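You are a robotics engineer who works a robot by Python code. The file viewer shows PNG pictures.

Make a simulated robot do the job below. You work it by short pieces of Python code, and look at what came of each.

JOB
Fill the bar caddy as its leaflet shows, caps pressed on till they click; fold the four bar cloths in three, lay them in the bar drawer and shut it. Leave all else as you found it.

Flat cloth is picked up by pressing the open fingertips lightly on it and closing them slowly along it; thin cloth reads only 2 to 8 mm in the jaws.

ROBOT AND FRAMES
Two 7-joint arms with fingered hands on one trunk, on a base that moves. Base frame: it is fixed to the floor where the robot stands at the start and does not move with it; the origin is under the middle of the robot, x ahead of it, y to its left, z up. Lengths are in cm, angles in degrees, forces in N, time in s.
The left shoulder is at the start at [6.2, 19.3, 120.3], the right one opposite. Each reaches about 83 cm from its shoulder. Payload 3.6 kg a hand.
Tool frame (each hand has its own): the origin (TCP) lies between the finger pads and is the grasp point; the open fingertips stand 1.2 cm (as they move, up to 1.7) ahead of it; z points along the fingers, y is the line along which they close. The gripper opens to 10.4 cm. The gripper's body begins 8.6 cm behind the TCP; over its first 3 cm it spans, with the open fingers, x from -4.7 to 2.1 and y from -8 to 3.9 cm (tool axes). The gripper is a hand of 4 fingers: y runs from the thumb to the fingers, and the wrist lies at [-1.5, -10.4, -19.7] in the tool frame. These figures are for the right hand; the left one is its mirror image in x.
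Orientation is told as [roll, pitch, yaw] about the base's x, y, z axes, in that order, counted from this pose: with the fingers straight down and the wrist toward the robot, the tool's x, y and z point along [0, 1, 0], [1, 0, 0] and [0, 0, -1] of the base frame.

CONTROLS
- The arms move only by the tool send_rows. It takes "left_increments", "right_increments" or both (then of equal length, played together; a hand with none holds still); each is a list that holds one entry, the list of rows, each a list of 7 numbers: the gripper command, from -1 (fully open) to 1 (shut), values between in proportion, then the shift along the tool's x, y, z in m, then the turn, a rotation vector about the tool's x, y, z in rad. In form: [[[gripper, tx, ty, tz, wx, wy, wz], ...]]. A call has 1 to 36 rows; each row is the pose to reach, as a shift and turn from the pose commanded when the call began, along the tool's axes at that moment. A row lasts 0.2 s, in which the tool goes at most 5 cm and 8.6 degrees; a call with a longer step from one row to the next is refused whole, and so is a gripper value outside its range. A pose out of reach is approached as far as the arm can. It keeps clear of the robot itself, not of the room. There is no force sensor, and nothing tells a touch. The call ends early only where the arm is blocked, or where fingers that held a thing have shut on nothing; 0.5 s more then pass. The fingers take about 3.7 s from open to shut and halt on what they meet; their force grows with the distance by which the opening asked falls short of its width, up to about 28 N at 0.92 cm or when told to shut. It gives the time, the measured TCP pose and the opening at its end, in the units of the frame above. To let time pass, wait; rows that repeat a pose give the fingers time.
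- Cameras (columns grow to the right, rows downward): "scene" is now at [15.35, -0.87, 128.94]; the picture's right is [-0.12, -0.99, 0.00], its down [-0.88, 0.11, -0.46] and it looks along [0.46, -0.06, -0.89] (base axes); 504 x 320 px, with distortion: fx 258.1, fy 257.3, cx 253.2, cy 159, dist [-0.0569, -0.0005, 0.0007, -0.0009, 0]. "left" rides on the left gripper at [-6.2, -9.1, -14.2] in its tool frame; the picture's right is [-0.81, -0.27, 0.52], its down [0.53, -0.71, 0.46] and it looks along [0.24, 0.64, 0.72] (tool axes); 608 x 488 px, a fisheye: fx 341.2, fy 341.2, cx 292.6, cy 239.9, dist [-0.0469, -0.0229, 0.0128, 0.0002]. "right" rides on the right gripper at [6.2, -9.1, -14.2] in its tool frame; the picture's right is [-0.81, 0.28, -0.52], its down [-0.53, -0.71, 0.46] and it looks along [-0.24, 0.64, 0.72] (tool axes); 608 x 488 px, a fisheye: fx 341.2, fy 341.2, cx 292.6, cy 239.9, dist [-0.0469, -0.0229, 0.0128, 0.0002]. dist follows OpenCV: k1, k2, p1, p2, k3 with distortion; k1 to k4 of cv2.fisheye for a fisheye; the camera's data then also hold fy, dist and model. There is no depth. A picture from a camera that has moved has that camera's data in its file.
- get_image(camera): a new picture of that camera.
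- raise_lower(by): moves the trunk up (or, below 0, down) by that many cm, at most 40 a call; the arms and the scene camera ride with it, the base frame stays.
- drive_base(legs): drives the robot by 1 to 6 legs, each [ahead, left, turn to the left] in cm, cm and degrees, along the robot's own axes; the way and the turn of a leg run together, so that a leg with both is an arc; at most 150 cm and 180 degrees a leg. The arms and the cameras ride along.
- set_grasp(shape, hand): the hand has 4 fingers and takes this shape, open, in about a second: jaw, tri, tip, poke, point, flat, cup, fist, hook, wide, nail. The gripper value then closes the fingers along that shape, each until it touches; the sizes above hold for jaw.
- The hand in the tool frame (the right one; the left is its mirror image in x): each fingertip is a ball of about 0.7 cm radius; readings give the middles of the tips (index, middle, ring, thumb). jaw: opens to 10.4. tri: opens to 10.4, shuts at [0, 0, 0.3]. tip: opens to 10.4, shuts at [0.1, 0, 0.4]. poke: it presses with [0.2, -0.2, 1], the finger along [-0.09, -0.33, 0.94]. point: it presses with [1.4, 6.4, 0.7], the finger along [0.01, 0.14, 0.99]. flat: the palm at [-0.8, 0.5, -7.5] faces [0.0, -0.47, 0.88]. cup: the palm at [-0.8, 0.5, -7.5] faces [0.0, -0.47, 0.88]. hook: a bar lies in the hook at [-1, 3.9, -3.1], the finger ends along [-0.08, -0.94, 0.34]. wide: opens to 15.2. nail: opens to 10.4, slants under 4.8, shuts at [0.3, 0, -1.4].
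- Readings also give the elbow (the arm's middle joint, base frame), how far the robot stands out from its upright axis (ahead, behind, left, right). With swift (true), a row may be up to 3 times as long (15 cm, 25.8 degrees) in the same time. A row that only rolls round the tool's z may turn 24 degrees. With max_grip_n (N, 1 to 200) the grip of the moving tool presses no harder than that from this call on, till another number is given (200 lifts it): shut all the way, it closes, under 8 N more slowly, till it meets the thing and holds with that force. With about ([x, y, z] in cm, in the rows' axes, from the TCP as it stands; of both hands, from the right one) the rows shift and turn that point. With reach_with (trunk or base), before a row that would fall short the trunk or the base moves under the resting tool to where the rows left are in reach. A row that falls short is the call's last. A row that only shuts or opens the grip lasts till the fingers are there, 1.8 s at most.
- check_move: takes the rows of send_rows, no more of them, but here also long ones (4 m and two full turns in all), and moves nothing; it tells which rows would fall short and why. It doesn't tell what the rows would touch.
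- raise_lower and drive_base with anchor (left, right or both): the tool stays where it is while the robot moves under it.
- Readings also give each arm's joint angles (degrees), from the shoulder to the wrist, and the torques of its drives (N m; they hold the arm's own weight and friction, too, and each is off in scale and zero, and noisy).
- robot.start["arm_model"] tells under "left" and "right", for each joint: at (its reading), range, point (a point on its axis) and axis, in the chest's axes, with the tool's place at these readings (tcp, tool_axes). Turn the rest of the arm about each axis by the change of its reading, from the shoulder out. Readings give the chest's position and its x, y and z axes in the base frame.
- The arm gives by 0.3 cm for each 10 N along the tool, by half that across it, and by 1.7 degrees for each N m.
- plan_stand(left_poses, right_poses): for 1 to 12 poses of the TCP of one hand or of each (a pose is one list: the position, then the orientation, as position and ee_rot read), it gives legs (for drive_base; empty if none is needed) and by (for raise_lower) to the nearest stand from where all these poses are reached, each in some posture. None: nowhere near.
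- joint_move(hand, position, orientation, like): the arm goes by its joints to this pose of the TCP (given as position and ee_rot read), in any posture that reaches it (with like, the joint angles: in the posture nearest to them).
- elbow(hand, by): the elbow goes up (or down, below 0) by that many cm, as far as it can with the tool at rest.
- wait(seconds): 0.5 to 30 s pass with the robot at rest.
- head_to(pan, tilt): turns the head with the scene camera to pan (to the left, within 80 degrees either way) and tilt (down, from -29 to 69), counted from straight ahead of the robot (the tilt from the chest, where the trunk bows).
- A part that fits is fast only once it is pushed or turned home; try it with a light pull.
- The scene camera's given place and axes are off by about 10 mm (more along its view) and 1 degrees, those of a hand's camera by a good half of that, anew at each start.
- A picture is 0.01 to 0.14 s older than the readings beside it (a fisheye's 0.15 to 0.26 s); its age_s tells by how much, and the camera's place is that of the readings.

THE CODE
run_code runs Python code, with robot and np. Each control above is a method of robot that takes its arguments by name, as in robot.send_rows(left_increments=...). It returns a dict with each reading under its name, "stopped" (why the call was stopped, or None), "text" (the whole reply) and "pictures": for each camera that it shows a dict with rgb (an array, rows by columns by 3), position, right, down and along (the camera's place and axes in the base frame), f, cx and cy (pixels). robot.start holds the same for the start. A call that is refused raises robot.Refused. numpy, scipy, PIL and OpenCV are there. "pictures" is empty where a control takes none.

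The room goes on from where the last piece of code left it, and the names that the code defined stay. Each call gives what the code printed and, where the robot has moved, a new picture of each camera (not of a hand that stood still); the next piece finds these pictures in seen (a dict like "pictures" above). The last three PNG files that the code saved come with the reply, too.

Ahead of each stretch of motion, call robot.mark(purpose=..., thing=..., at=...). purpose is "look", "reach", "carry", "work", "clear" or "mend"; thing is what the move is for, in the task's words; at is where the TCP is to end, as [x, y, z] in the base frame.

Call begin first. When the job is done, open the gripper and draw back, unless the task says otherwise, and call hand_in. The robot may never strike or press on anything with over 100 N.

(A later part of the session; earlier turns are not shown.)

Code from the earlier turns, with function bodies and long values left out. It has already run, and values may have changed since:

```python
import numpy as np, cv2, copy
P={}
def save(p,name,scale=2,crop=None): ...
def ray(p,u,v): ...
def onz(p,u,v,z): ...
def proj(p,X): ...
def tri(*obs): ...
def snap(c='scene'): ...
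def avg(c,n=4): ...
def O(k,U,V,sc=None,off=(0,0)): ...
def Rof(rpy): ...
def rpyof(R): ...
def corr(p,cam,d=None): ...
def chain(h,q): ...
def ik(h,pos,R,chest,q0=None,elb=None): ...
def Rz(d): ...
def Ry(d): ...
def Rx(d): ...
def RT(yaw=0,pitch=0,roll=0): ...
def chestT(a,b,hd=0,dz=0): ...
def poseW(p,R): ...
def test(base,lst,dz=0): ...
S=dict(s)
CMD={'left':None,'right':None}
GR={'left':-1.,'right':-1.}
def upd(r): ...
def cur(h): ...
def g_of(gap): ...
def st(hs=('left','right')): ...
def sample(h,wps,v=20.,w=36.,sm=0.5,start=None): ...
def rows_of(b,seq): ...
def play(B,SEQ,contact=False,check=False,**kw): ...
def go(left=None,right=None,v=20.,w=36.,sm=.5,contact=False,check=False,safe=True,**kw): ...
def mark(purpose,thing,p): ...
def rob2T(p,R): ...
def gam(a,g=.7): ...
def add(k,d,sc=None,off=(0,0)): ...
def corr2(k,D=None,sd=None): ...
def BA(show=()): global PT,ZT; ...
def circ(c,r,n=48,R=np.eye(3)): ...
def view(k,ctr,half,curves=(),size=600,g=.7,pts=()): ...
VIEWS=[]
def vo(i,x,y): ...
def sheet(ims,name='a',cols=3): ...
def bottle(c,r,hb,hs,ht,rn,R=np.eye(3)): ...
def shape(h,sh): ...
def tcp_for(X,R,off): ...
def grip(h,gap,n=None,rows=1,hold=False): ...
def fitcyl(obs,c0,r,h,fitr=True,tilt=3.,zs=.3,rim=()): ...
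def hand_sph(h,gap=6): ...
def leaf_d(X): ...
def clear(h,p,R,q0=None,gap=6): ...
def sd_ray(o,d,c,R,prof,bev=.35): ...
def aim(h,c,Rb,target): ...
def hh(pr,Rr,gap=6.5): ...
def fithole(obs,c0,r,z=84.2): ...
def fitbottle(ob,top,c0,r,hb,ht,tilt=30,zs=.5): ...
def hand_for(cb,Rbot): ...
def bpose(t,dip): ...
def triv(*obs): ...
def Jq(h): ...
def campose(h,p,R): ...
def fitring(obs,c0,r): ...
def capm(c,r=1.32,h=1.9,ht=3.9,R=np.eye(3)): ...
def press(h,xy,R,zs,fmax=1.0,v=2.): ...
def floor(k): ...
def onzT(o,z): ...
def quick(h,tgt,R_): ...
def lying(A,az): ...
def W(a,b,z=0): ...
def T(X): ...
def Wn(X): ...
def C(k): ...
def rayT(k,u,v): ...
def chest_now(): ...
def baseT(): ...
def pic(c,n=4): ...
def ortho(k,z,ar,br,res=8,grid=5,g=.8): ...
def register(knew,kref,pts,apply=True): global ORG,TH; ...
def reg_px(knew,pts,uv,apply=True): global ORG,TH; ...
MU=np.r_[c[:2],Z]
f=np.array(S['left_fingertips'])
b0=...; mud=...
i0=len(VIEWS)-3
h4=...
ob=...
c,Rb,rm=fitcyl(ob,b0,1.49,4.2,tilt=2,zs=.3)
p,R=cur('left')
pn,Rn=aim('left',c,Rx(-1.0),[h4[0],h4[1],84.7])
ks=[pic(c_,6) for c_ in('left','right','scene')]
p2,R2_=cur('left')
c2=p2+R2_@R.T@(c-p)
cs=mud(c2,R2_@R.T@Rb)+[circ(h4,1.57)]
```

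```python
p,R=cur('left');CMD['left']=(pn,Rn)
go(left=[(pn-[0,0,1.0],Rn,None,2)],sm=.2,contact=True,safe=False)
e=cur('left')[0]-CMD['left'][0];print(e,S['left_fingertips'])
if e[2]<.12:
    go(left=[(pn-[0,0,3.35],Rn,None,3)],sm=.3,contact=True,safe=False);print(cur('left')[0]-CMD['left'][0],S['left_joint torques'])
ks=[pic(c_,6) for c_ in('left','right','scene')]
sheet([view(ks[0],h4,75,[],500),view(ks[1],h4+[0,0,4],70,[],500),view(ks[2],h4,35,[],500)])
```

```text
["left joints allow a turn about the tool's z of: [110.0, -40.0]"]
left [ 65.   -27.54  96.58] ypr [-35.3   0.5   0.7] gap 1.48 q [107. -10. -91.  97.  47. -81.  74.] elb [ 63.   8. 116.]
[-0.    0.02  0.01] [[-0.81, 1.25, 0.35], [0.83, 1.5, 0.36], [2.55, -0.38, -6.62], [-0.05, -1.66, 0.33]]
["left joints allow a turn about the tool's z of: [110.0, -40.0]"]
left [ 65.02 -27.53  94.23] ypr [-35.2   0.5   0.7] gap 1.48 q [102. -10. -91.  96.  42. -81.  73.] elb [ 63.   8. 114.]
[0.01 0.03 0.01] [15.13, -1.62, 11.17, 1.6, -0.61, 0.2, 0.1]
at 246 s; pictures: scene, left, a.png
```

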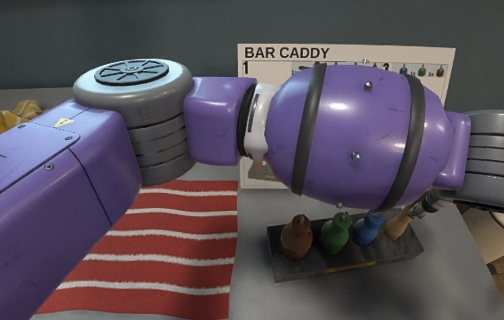

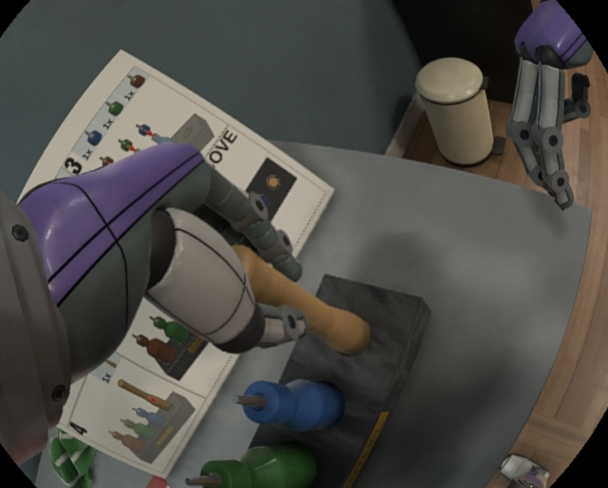

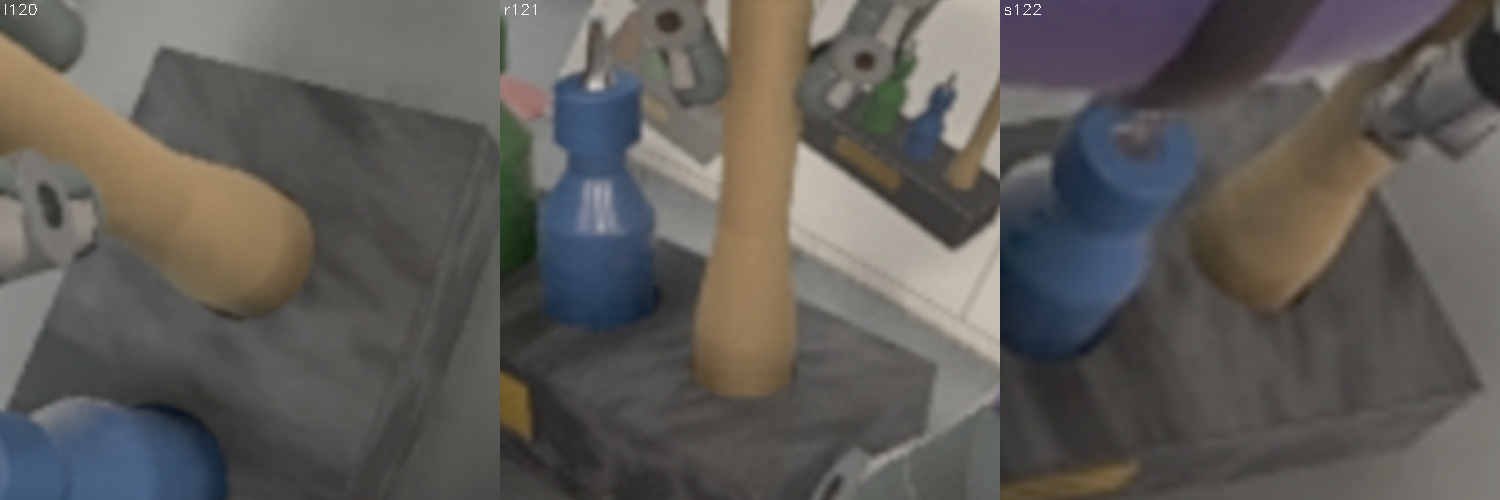

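```python
go(left=[(pn-[0,0,3.55],Rn,None,2)],sm=.1,safe=False)
mark('clear','muddler',(80,17,92));grip('left',4.4)
p,R=cur('left')
go(left=[(p+[0,0,6],R,4.8,12),((72,-14,101),RT(-45)),((80,8,97),RT(-60),8),((82,19,92),RT(-75),9)],sm=.6)
mark('reach','red bar cloth',(77,38,81))
shape('left','jaw');shape('right','jaw')
r=upd(robot.drive_base(legs=[[-5,20,0]]));print(baseT(),S['stands out']);st()
upd(robot.head_to(pan=8,tilt=52))
ks=[pic(c_,6) for c_ in('scene','left','right')];print(ks)
save(ortho(ks[0],79.9,(42,120),(-40,100),res=10),'a',1)
```

```text
["left joints allow a turn about the tool's z of: [110.0, -40.0]"]
left [ 65.03 -27.54  94.04] ypr [-35.3   0.5   0.7] gap 1.46 q [102. -10. -92.  96.  42. -81.  73.] elb [ 63.   8. 114.]
left gap 4.29 [[-0.93, 2.89, 0.4], [0.81, 2.91, 0.4], [2.47, -0.75, -5.54], [-0.02, -3.07, 0.28]]
19 rows: every row is in reach
["left joints allow a turn about the tool's z of: [110.0, -210.0]"]
left [81.95 19.03 92.11] ypr [-74.9  -0.2  -0.2] gap 9.24 q [ 96.  53. -76.  79. 110. -64. -57.] elb [ 54.  39. 114.]
[[-0.54, 5.78, 0.33], [1.11, 5.95, 0.4], [2.68, 5.05, 0.21], [0.01, -5.98, 0.09]]
[[0.63, 5.4, 0.29], [-1.16, 5.87, 0.36], [-2.74, 5.44, 0.09], [0.0, -5.85, 0.15]]
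(array([22.  , 17.06]), np.float64(-0.1802053024412551)) [60.0, 26.0, 49.0, 61.0]
left [76.91 39.22 92.1 ] ypr [-74.8  -0.   -0.1] gap 9.76 q [ 96.  53. -76.  80. 109. -64. -57.] elb [ 49.  60. 114.]
right [ 45.18 -22.69  90.12] ypr [32.1  0.  30.1] gap 10.27 q [-11.  42.  51. 106. 102. -98. -36.] elb [ 17. -25. 102.]
['s123', 'l124', 'r125']
at 259 s; pictures: scene, right, left, a.png
```

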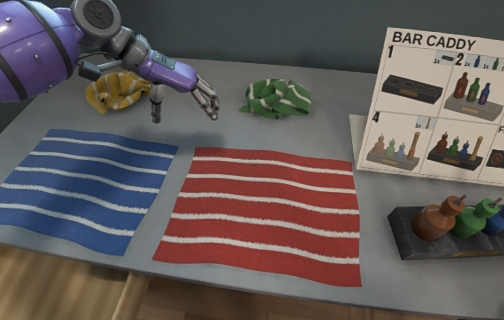

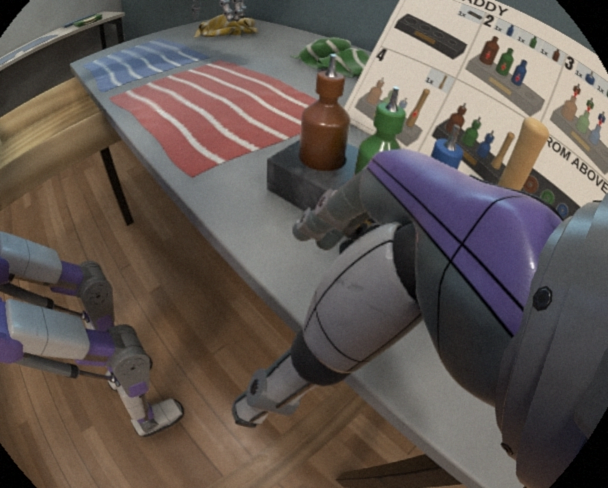

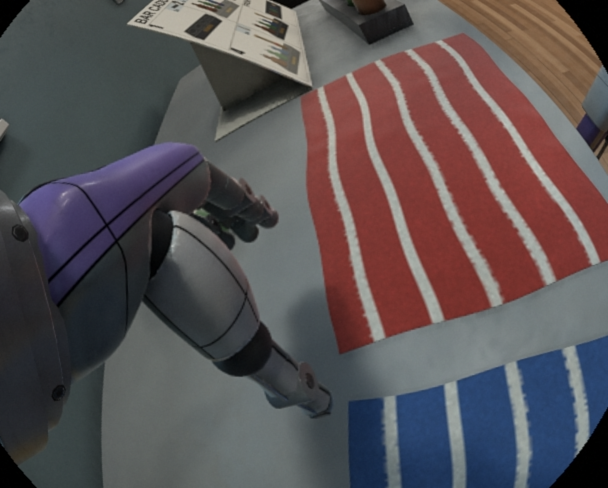

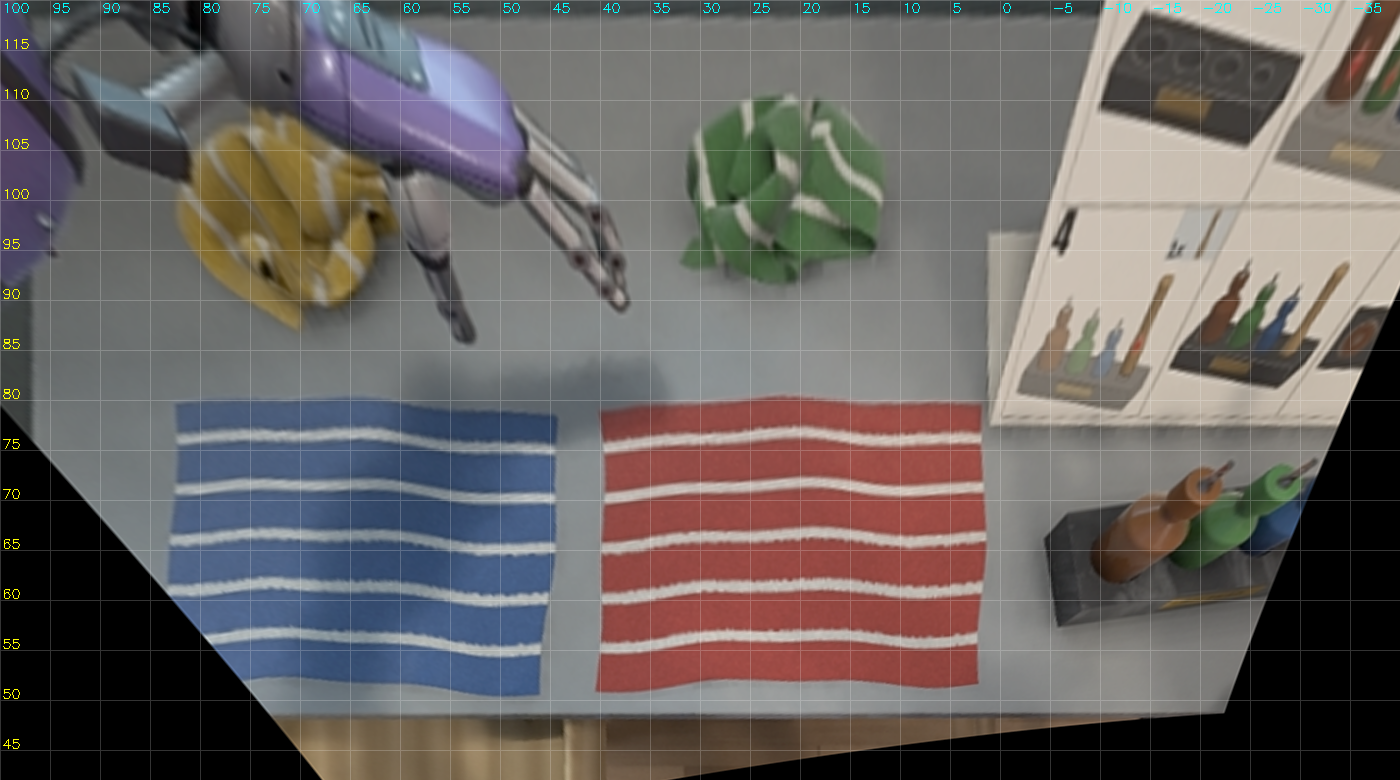

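```python
RL=RT(-90,-1.5);RR=RT(90,-1.5)
gl=np.array([76.9,37.3,81.3]);gr_=np.array([53.7,37.7,81.3])
wl=[(gl+[0,0,5],RL,3.6),(gl,RL,3.0,6)]
wr=[((50,0,91),RT(55,0,12),7),((53,25,88),RT(82),4),(gr_+[0,0,4],RR,3.0),(gr_,RR,3.0,6)]
fl=[(gl+[0,8,4],RL),(gl+[0,-3,7],RT(-90,10)),(gl+[0,-11,1.5],RT(-90,25))];fr=[(gr_+[0,8,4],RR),(gr_+[0,-3,7],RT(90,-10)),(gr_+[0,-11,1.5],RT(90,-25))]
wl0=[(None,None,None,None,2.4)]
print(go(left=wl0+wl+fl,right=wr+fr,check=True))
```

```text
39 rows: every row is in reach
True
at 261 s; pictures: scene
```

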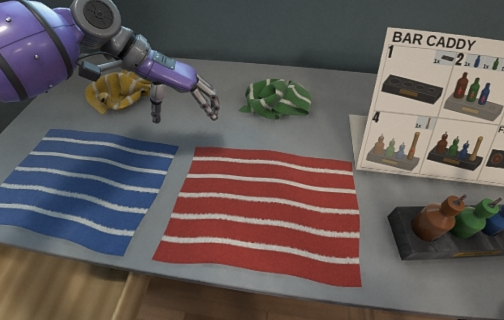

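```python
mark('reach','red bar cloth',gl)
go(left=wl+[(gl-[0,0,.45],RL,3.0,1.5)],right=wr+[(gr_-[0,0,.45],RR,3.0,1.5)],contact=True,max_grip_n=20)
def errs():
    for h in('left','right'):
        if CMD[h] is not None: print(h,'err',cur(h)[0]-CMD[h][0],'tq',S[h+'_joint torques'][3:6],'gap',S[h+'_finger_gap'],S[h+'_fingertips'])
errs()
ks=[pic(c_,4) for c_ in('left','right')]
sheet([view(ks[0],(290,300),110,[],750),view(ks[1],(295,300),110,[],750)])
```

```text
23 rows: every row is in reach
["left joints allow a turn about the tool's z of: [30.0, -40.0]", "right joints allow a turn about the tool's z of: [70.0, -90.0]"]
left off by [0.01 0.   0.35]
right off by [-0.11  0.05  0.42]
left [76.91 37.3  81.2 ] ypr [-90.   -1.1   0. ] gap 3.0 q [ 86.  40. -74.  59. 112. -68. -84.] elb [ 51.  54. 109.]
right [53.59 37.75 81.27] ypr [89.8 -1.3  0.1] gap 3.18 q [ 54.  -1. -64.  97.  40. -73. -19.] elb [44.  1. 94.]
left err [0.01 0.   0.35] tq [1.93, 0.15, 0.11] gap 3.0 [[-0.64, 2.24, 0.36], [1.15, 2.19, 0.35], [2.71, 2.36, 0.03], [-0.11, -2.26, 0.35]]
right err [-0.11  0.05  0.42] tq [3.36, 0.05, 0.24] gap 3.18 [[0.66, 2.32, 0.39], [-1.08, 2.16, 0.42], [-2.71, 2.02, 0.04], [-0.07, -2.23, 0.24]]
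at 267 s; pictures: scene, right, left, a.png
```

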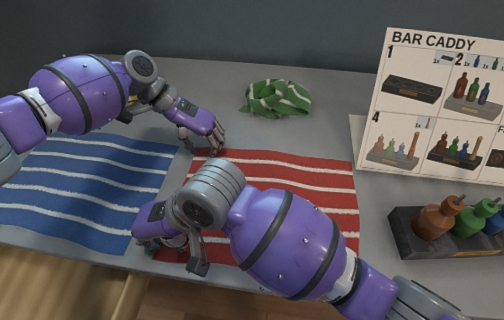

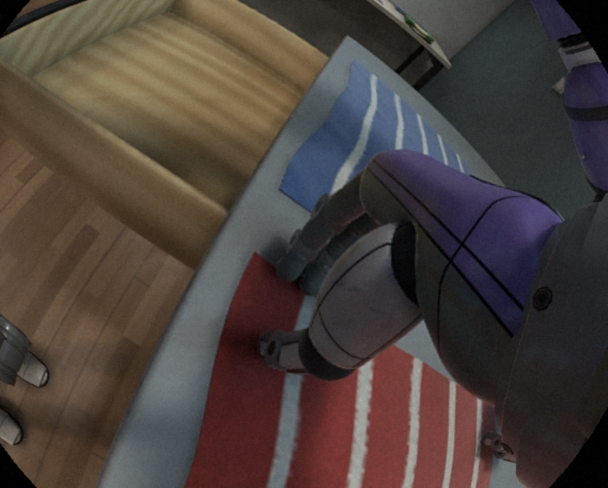

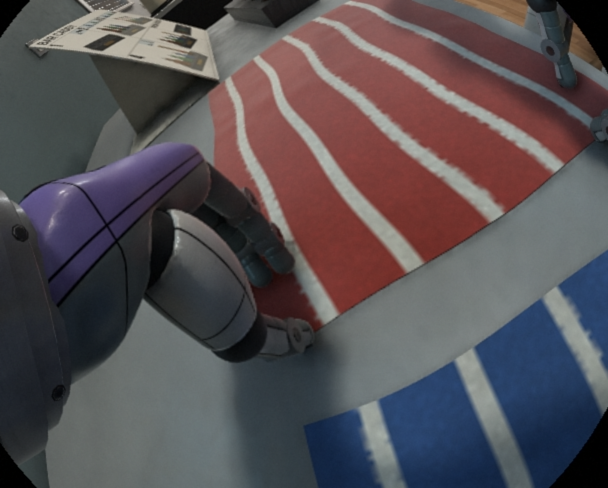

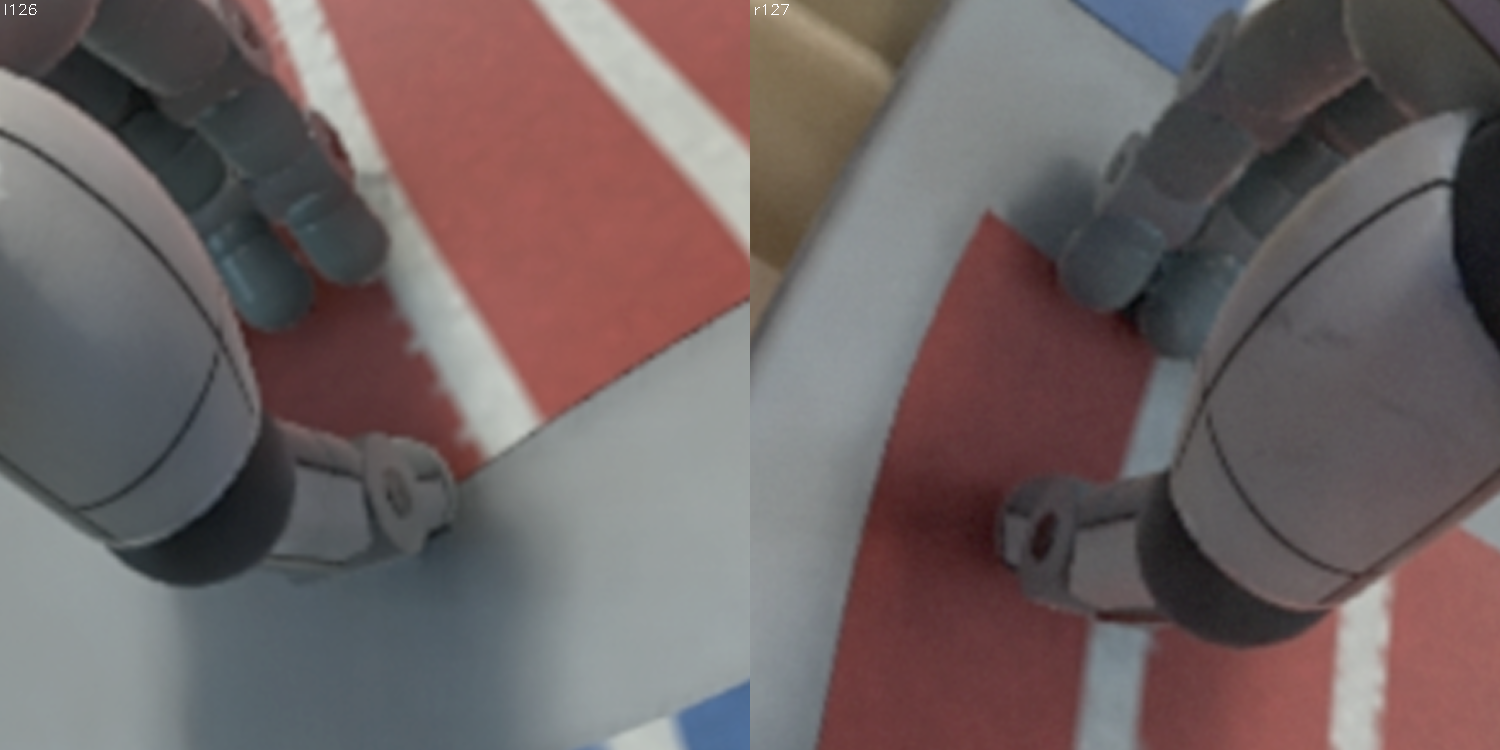

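```python
ZC=81.08
def pinch(hs,z=ZC,T_=1.6,n=20):
    d={h:[(np.r_[CMD[h][0][:2],z],None,None,3),(None,None,0,None,T_)] for h in hs}
    go(**d,sm=.2,contact=True,safe=False,max_grip_n=n);errs()
mark('work','red bar cloth',gl+[0,-11,1.5])
pinch(['left','right'])
ks=[pic(c_,4) for c_ in('left','right')]
sheet([view(ks[0],(290,300),110,[],750),view(ks[1],(295,300),110,[],750)])
```

```text
STOPPED: stopped in row 10 (right hand): the held thing left the tool; the commanded pose is now the measured one
["left joints allow a turn about the tool's z of: [40.0, -50.0]", "right joints allow a turn about the tool's z of: [70.0, -90.0]", 'stopped in row 10 (right hand): the held thing left the tool; the commanded pose is now the measured one']
left [76.92 37.29 81.22] ypr [-90.1  -1.4  -0.1] gap 0.0 q [ 86.  40. -74.  59. 112. -68. -85.] elb [ 51.  54. 109.]
right [53.67 37.72 81.31] ypr [89.8 -1.4  0.2] gap 0.0 q [ 54.  -1. -64.  97.  40. -73. -19.] elb [44.  1. 94.]
at 272 s; pictures: scene, right, left, a.png
```

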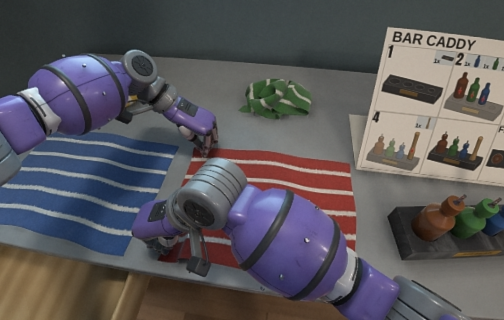

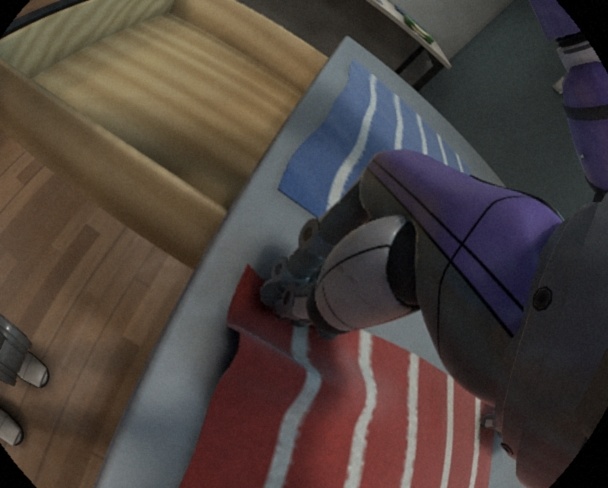

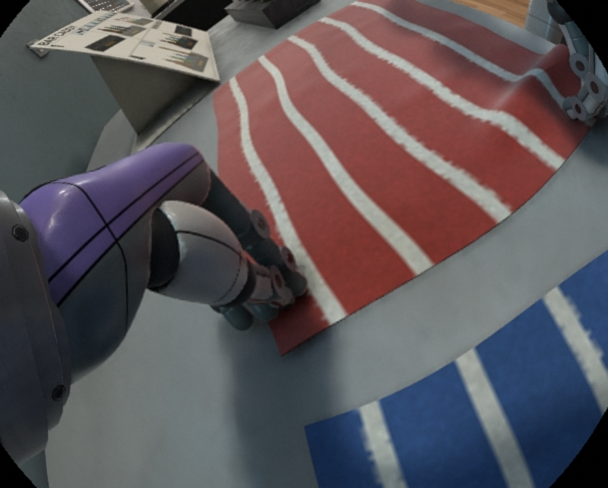

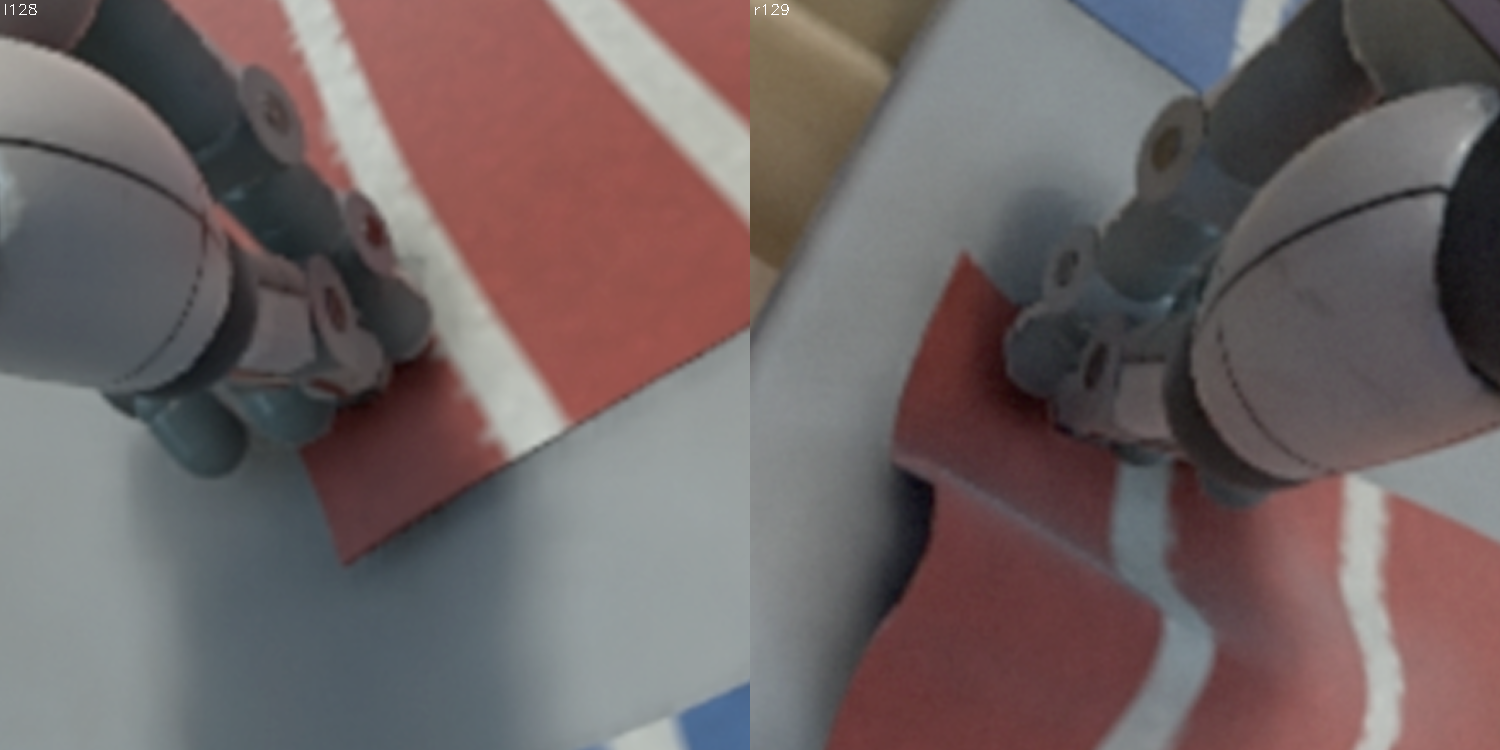

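```python
print(S['left_fingertips'],S['right_fingertips'],GR)
GR['left']=GR['right']=g_of(0)
RL=RT(-90,-4);RR=RT(90,-4);mark('mend','red bar cloth',(76.5,37.8,81.3))
pl,_=cur('left');pr,_=cur('right')
go(left=[(pl+[0,0,1.5],None,0,5),(pl+[0,0,3],RL,5)],right=[(pr+[0,0,1.5],None,0,5),(pr+[0,-1.5,3],RR,5)],sm=.3)
ks=[pic(c_,4) for c_ in('left','right')]
sheet([ortho(ks[0],79.95,(46,86),(20,50),res=20,grid=2),ortho(ks[1],79.95,(46,86),(20,50),res=20,grid=2)])
```

```text
[[-0.8, 0.48, 0.54], [1.27, -0.02, 0.28], [2.78, -0.01, -0.02], [0.09, 0.27, 0.15]] [[0.91, 0.25, 0.32], [-0.94, 0.03, 0.41], [-2.75, -0.02, 0.12], [-0.02, 0.13, 0.17]] {'left': 1.0, 'right': 1.0}
12 rows: every row is in reach
["left joints allow a turn about the tool's z of: [40.0, -50.0]", "right joints allow a turn about the tool's z of: [70.0, -110.0]"]
left [76.97 37.31 84.2 ] ypr [-90.1  -4.1  -0.1] gap 4.81 q [ 87.  42. -72.  62. 114. -70. -83.] elb [ 51.  55. 109.]
right [53.72 36.22 84.26] ypr [89.8 -4.2 -0.1] gap 4.74 q [ 54.   2. -61. 104.  42. -75. -18.] elb [45. -1. 94.]
at 275 s; pictures: scene, right, left, a.png
```

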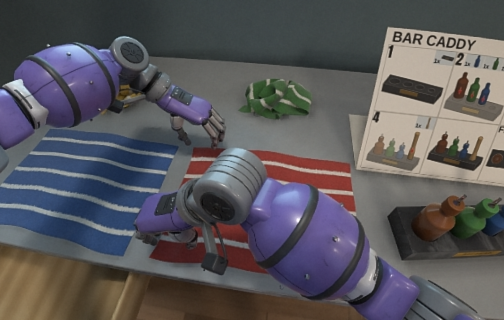

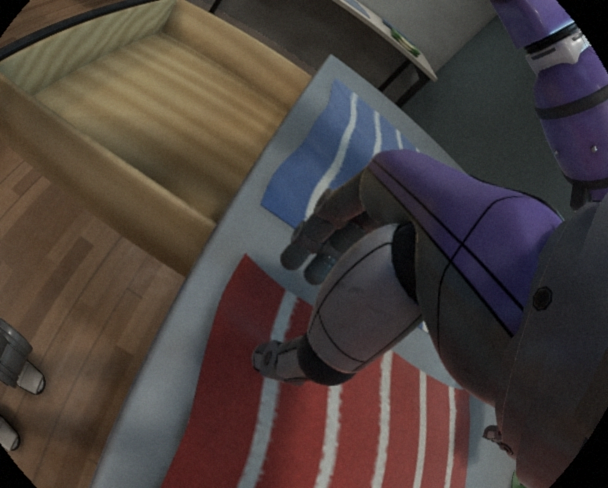

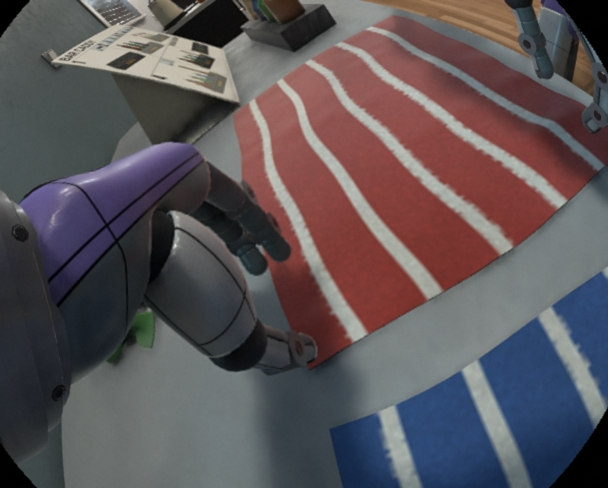

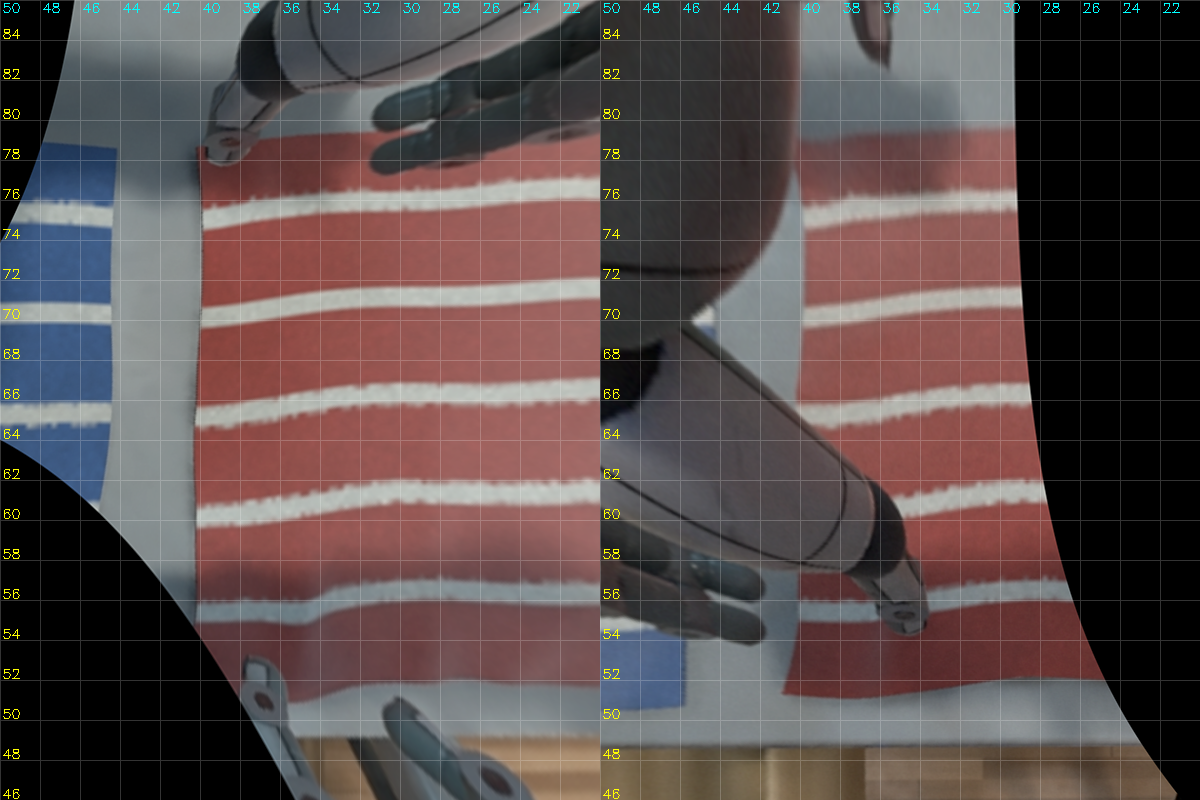

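```python
RL=RT(-90,-2.5);RR=RT(90,-2.5)
gl=np.array([76.4,36.1,81.0]);gr_=np.array([53.7,36.3,81.0])
go(left=[(gl+[0,0,1],RL,5.5,6),(gl,RL,5.5,2)],right=[(gr_+[0,0,1],RR,5.5,6),(gr_,RR,5.5,2)],sm=.3,contact=True,safe=False);errs()
go(left=[(None,None,2.8,None,1.6)],right=[(None,None,2.8,None,1.6)],sm=.2,contact=True,safe=False);errs()
ks=[pic(c_,4) for c_ in('left','right')]
sheet([view(ks[0],(290,300),110,[],750),view(ks[1],(295,300),110,[],750)])
```

```text
["left joints allow a turn about the tool's z of: [40.0, -40.0]", "right joints allow a turn about the tool's z of: [70.0, -100.0]"]
left off by [ 0.02 -0.07  0.26]
right off by [-0.04  0.07  0.39]
left [76.42 36.03 81.26] ypr [-90.   -2.3   0.2] gap 5.42 q [ 84.  40. -73.  62. 111. -67. -83.] elb [ 51.  54. 108.]
right [53.66 36.37 81.39] ypr [90.3 -2.4  0. ] gap 5.42 q [ 53.   2. -63. 100.  41. -73. -21.] elb [44. -1. 93.]
left err [ 0.02 -0.07  0.26] tq [1.24, 0.11, 0.01] gap 5.42 [[-0.58, 3.44, 0.4], [1.1, 3.4, 0.43], [2.66, 3.56, -0.04], [-0.03, -3.51, 0.28]]
right err [-0.04  0.07  0.39] tq [3.24, 0.05, 0.06] gap 5.42 [[0.65, 3.44, 0.36], [-1.12, 3.47, 0.45], [-2.73, 3.48, 0.0], [0.02, -3.53, 0.25]]
["left joints allow a turn about the tool's z of: [40.0, -40.0]", "right joints allow a turn about the tool's z of: [70.0, -100.0]"]
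left off by [ 0.04 -0.13  0.24]
right off by [-0.03  0.12  0.31]
left [76.44 35.97 81.24] ypr [-90.   -2.5   0.2] gap 2.99 q [ 84.  40. -73.  62. 112. -67. -83.] elb [ 51.  54. 108.]
right [53.67 36.42 81.31] ypr [90.3 -2.6  0.1] gap 2.83 q [ 53.   2. -63. 100.  41. -72. -21.] elb [44. -1. 93.]
left err [ 0.04 -0.13  0.24] tq [1.17, 0.02, -0.12] gap 2.99 [[-0.55, 2.1, 0.44], [1.04, 2.08, 0.39], [2.66, 2.19, 0.01], [-0.04, -2.19, 0.27]]
right err [-0.03  0.12  0.31] tq [3.87, 0.0, -0.06] gap 2.83 [[0.61, 2.11, 0.39], [-1.13, 2.01, 0.41], [-2.7, 2.29, 0.06], [0.01, -1.86, 0.14]]
at 280 s; pictures: scene, right, left, a.png
```

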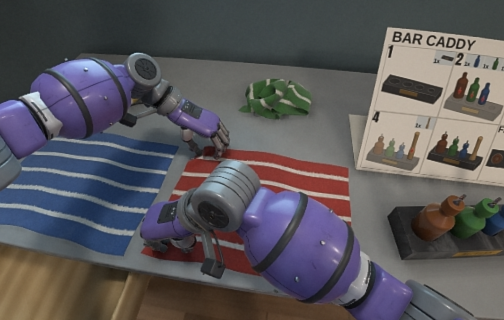

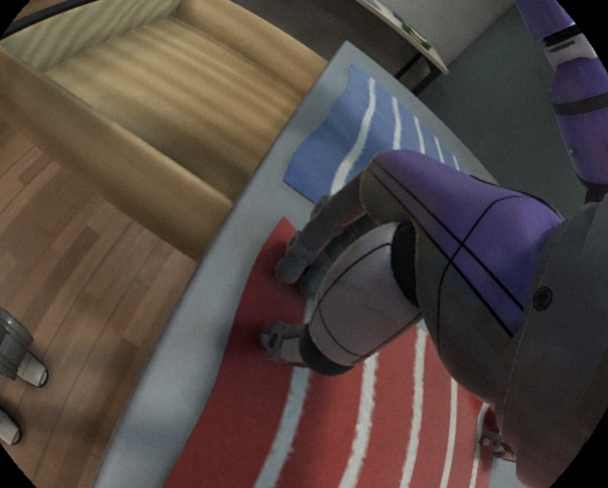

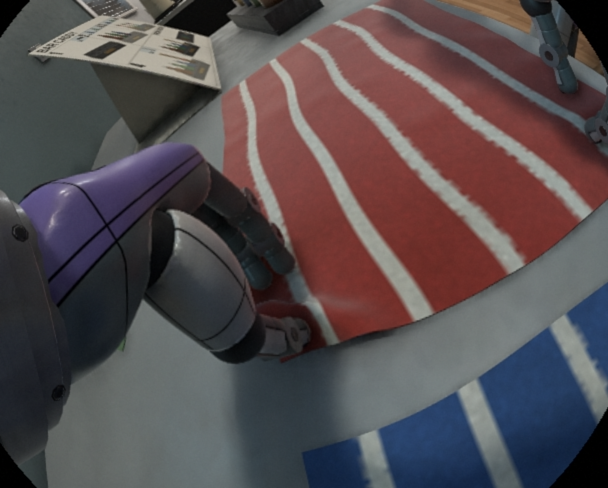

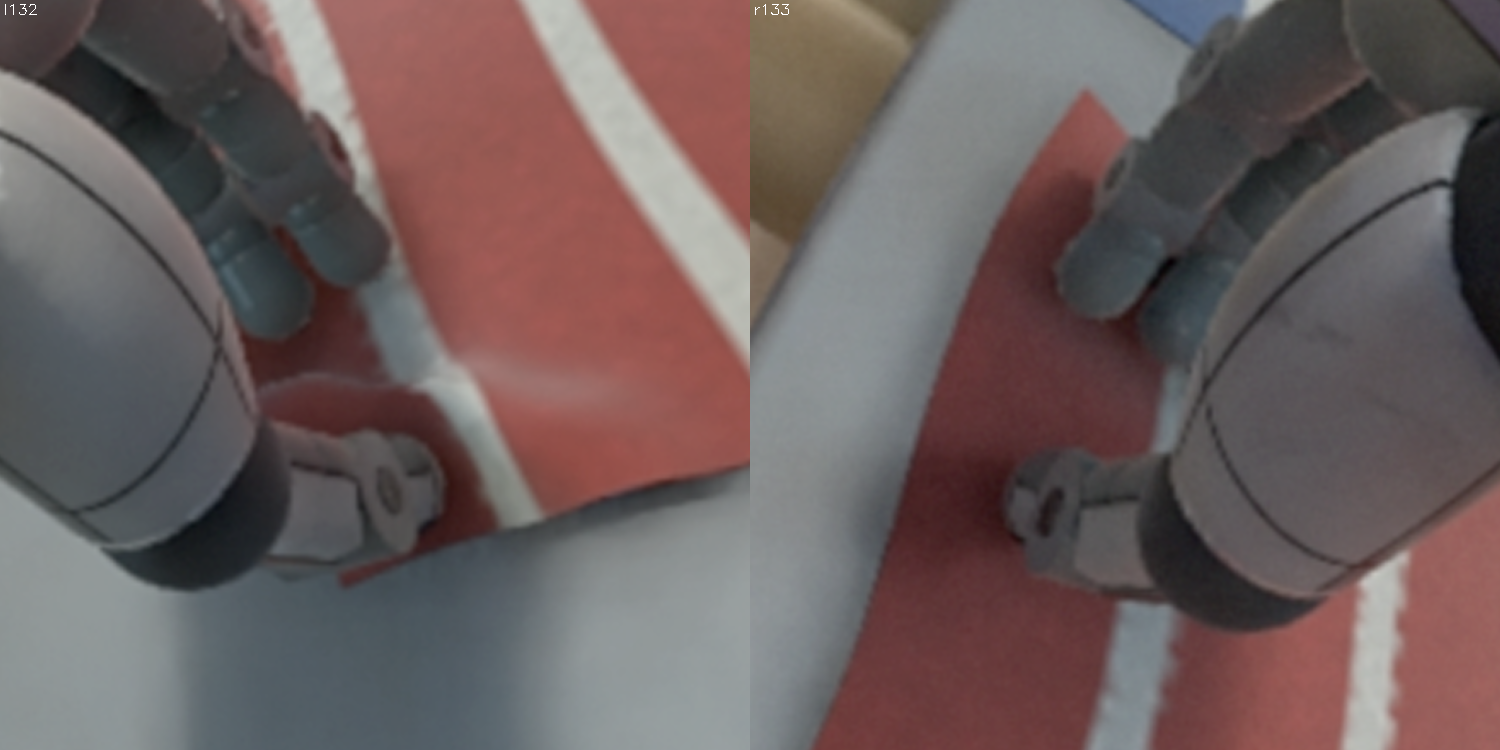

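```python
st()
k1=pic('scene');k2=pic('left');k3=pic('right')
print(k1,k2,k3)
```

```text
left [76.44 35.97 81.24] ypr [-90.   -2.5   0.2] gap 2.99 q [ 84.  40. -73.  62. 112. -67. -83.] elb [ 51.  54. 108.]
right [53.67 36.42 81.31] ypr [90.3 -2.6  0.1] gap 2.83 q [ 53.   2. -63. 100.  41. -72. -21.] elb [44. -1. 93.]
s134 l135 r136
at 280 s; pictures: none, as the robot has not moved
```

```python
save(gam(P[k1]['rgb'],.8),'a.png',2.5)
save(gam(P[k2]['rgb'],.7),'b.png',1.8)
save(gam(P[k3]['rgb'],.7),'c.png',1.8)
errs()
```

```text
left err [ 0.04 -0.13  0.24] tq [1.17, 0.02, -0.12] gap 2.99 [[-0.55, 2.1, 0.44], [1.04, 2.08, 0.39], [2.66, 2.19, 0.01], [-0.04, -2.19, 0.27]]
right err [-0.03  0.12  0.31] tq [3.87, 0.0, -0.06] gap 2.83 [[0.61, 2.11, 0.39], [-1.13, 2.01, 0.41], [-2.7, 2.29, 0.06], [0.01, -1.86, 0.14]]
at 280 s; pictures: a.png.png, b.png.png, c.png.png
```

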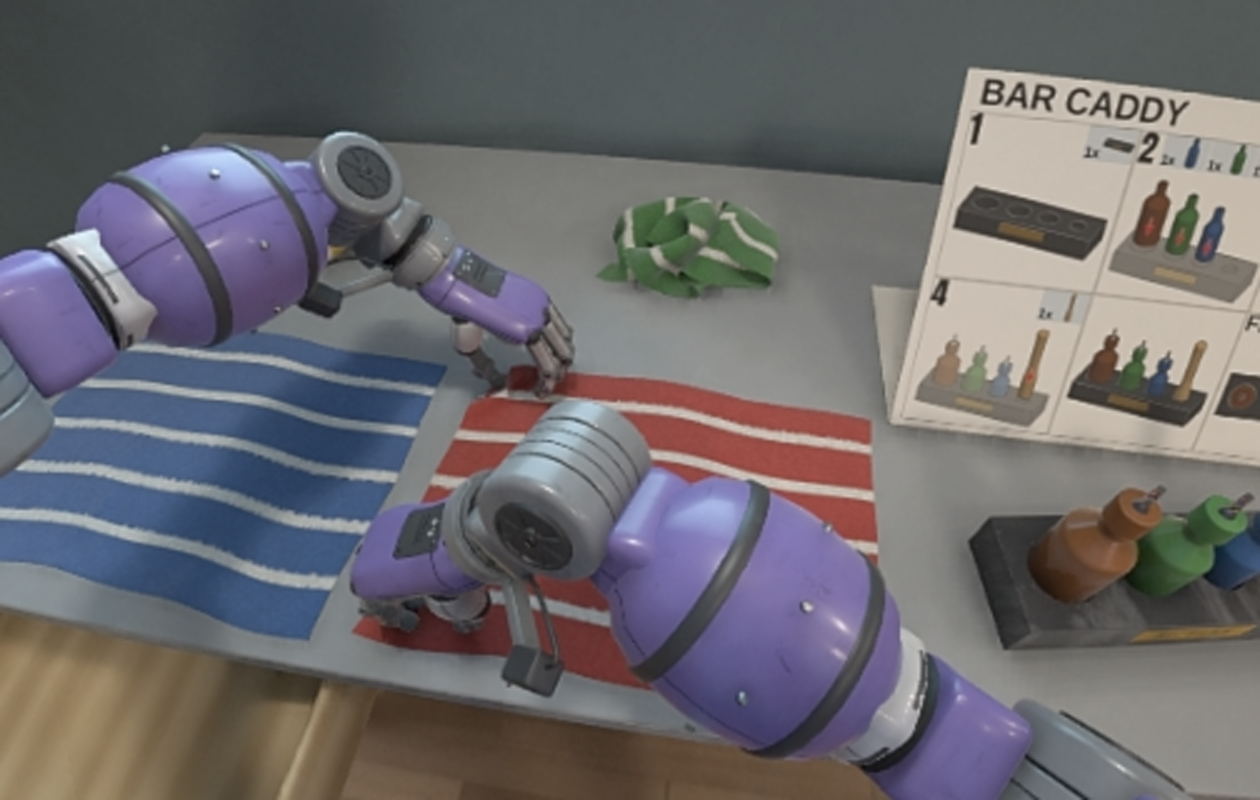

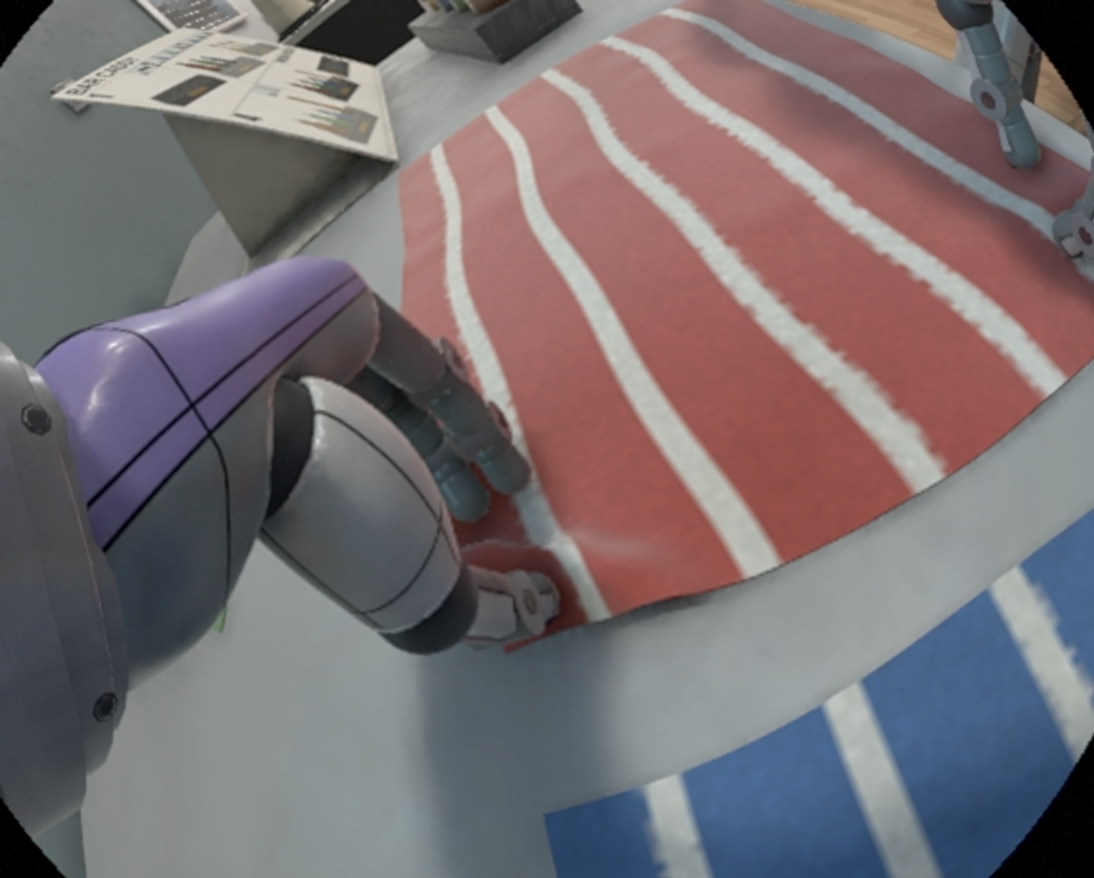

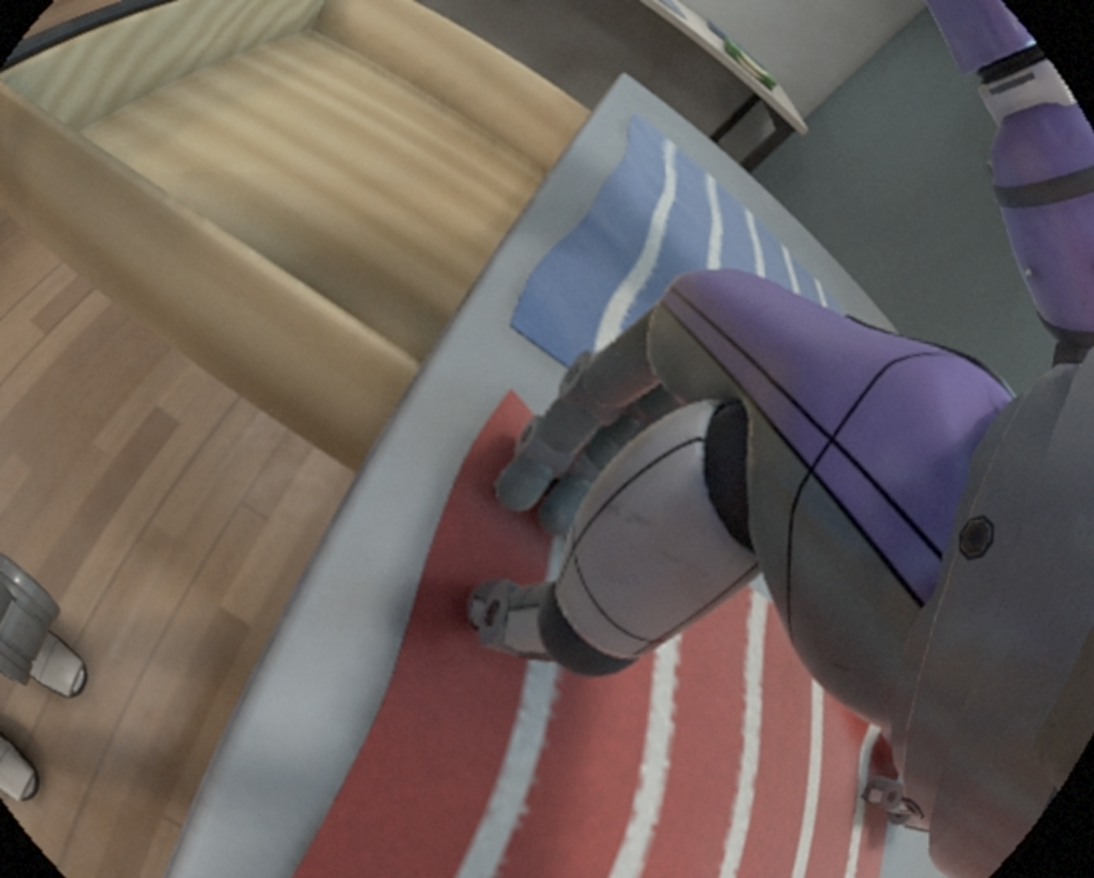

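```python
mark('reach','red bar cloth',(53.7,36.3,81))
RR=RT(90,-1.3)
go(right=[((53.7,36.3,80.93),RR,None,3,.4),(None,None,1.3,None,1.0)],left=[(None,None,None,3,.4),(None,None,1.3,None,1.0)],sm=.2,contact=True,safe=False)
errs()
k2=pic('left');k3=pic('right')
sheet([view(k2,(290,320),110),view(k3,(290,310),110)],'b',2)
```

```text
["left joints allow a turn about the tool's z of: [40.0, -40.0]", "right joints allow a turn about the tool's z of: [70.0, -90.0]"]
left [76.4  36.05 81.07] ypr [-90.1  -2.5   0.1] gap 1.19 q [ 84.  40. -73.  62. 112. -67. -83.] elb [ 51.  54. 108.]
right [53.67 36.37 81.15] ypr [90.4 -1.4 -0.1] gap 1.22 q [ 53.   2. -63.  99.  41. -73. -20.] elb [44. -0. 94.]
left err [-0.   -0.05  0.07] tq [1.86, 0.41, -0.01] gap 1.19 [[-0.6, 0.93, 0.32], [1.07, 1.18, 0.27], [2.65, 0.87, 0.09], [-0.22, -0.53, 0.12]]
right err [-0.03  0.07  0.22] tq [3.86, 0.07, 0.06] gap 1.22 [[0.61, 1.07, 0.32], [-1.07, 1.15, 0.34], [-2.75, 0.82, 0.14], [0.05, -0.81, 0.11]]
at 283 s; pictures: scene, right, left, b.png
```

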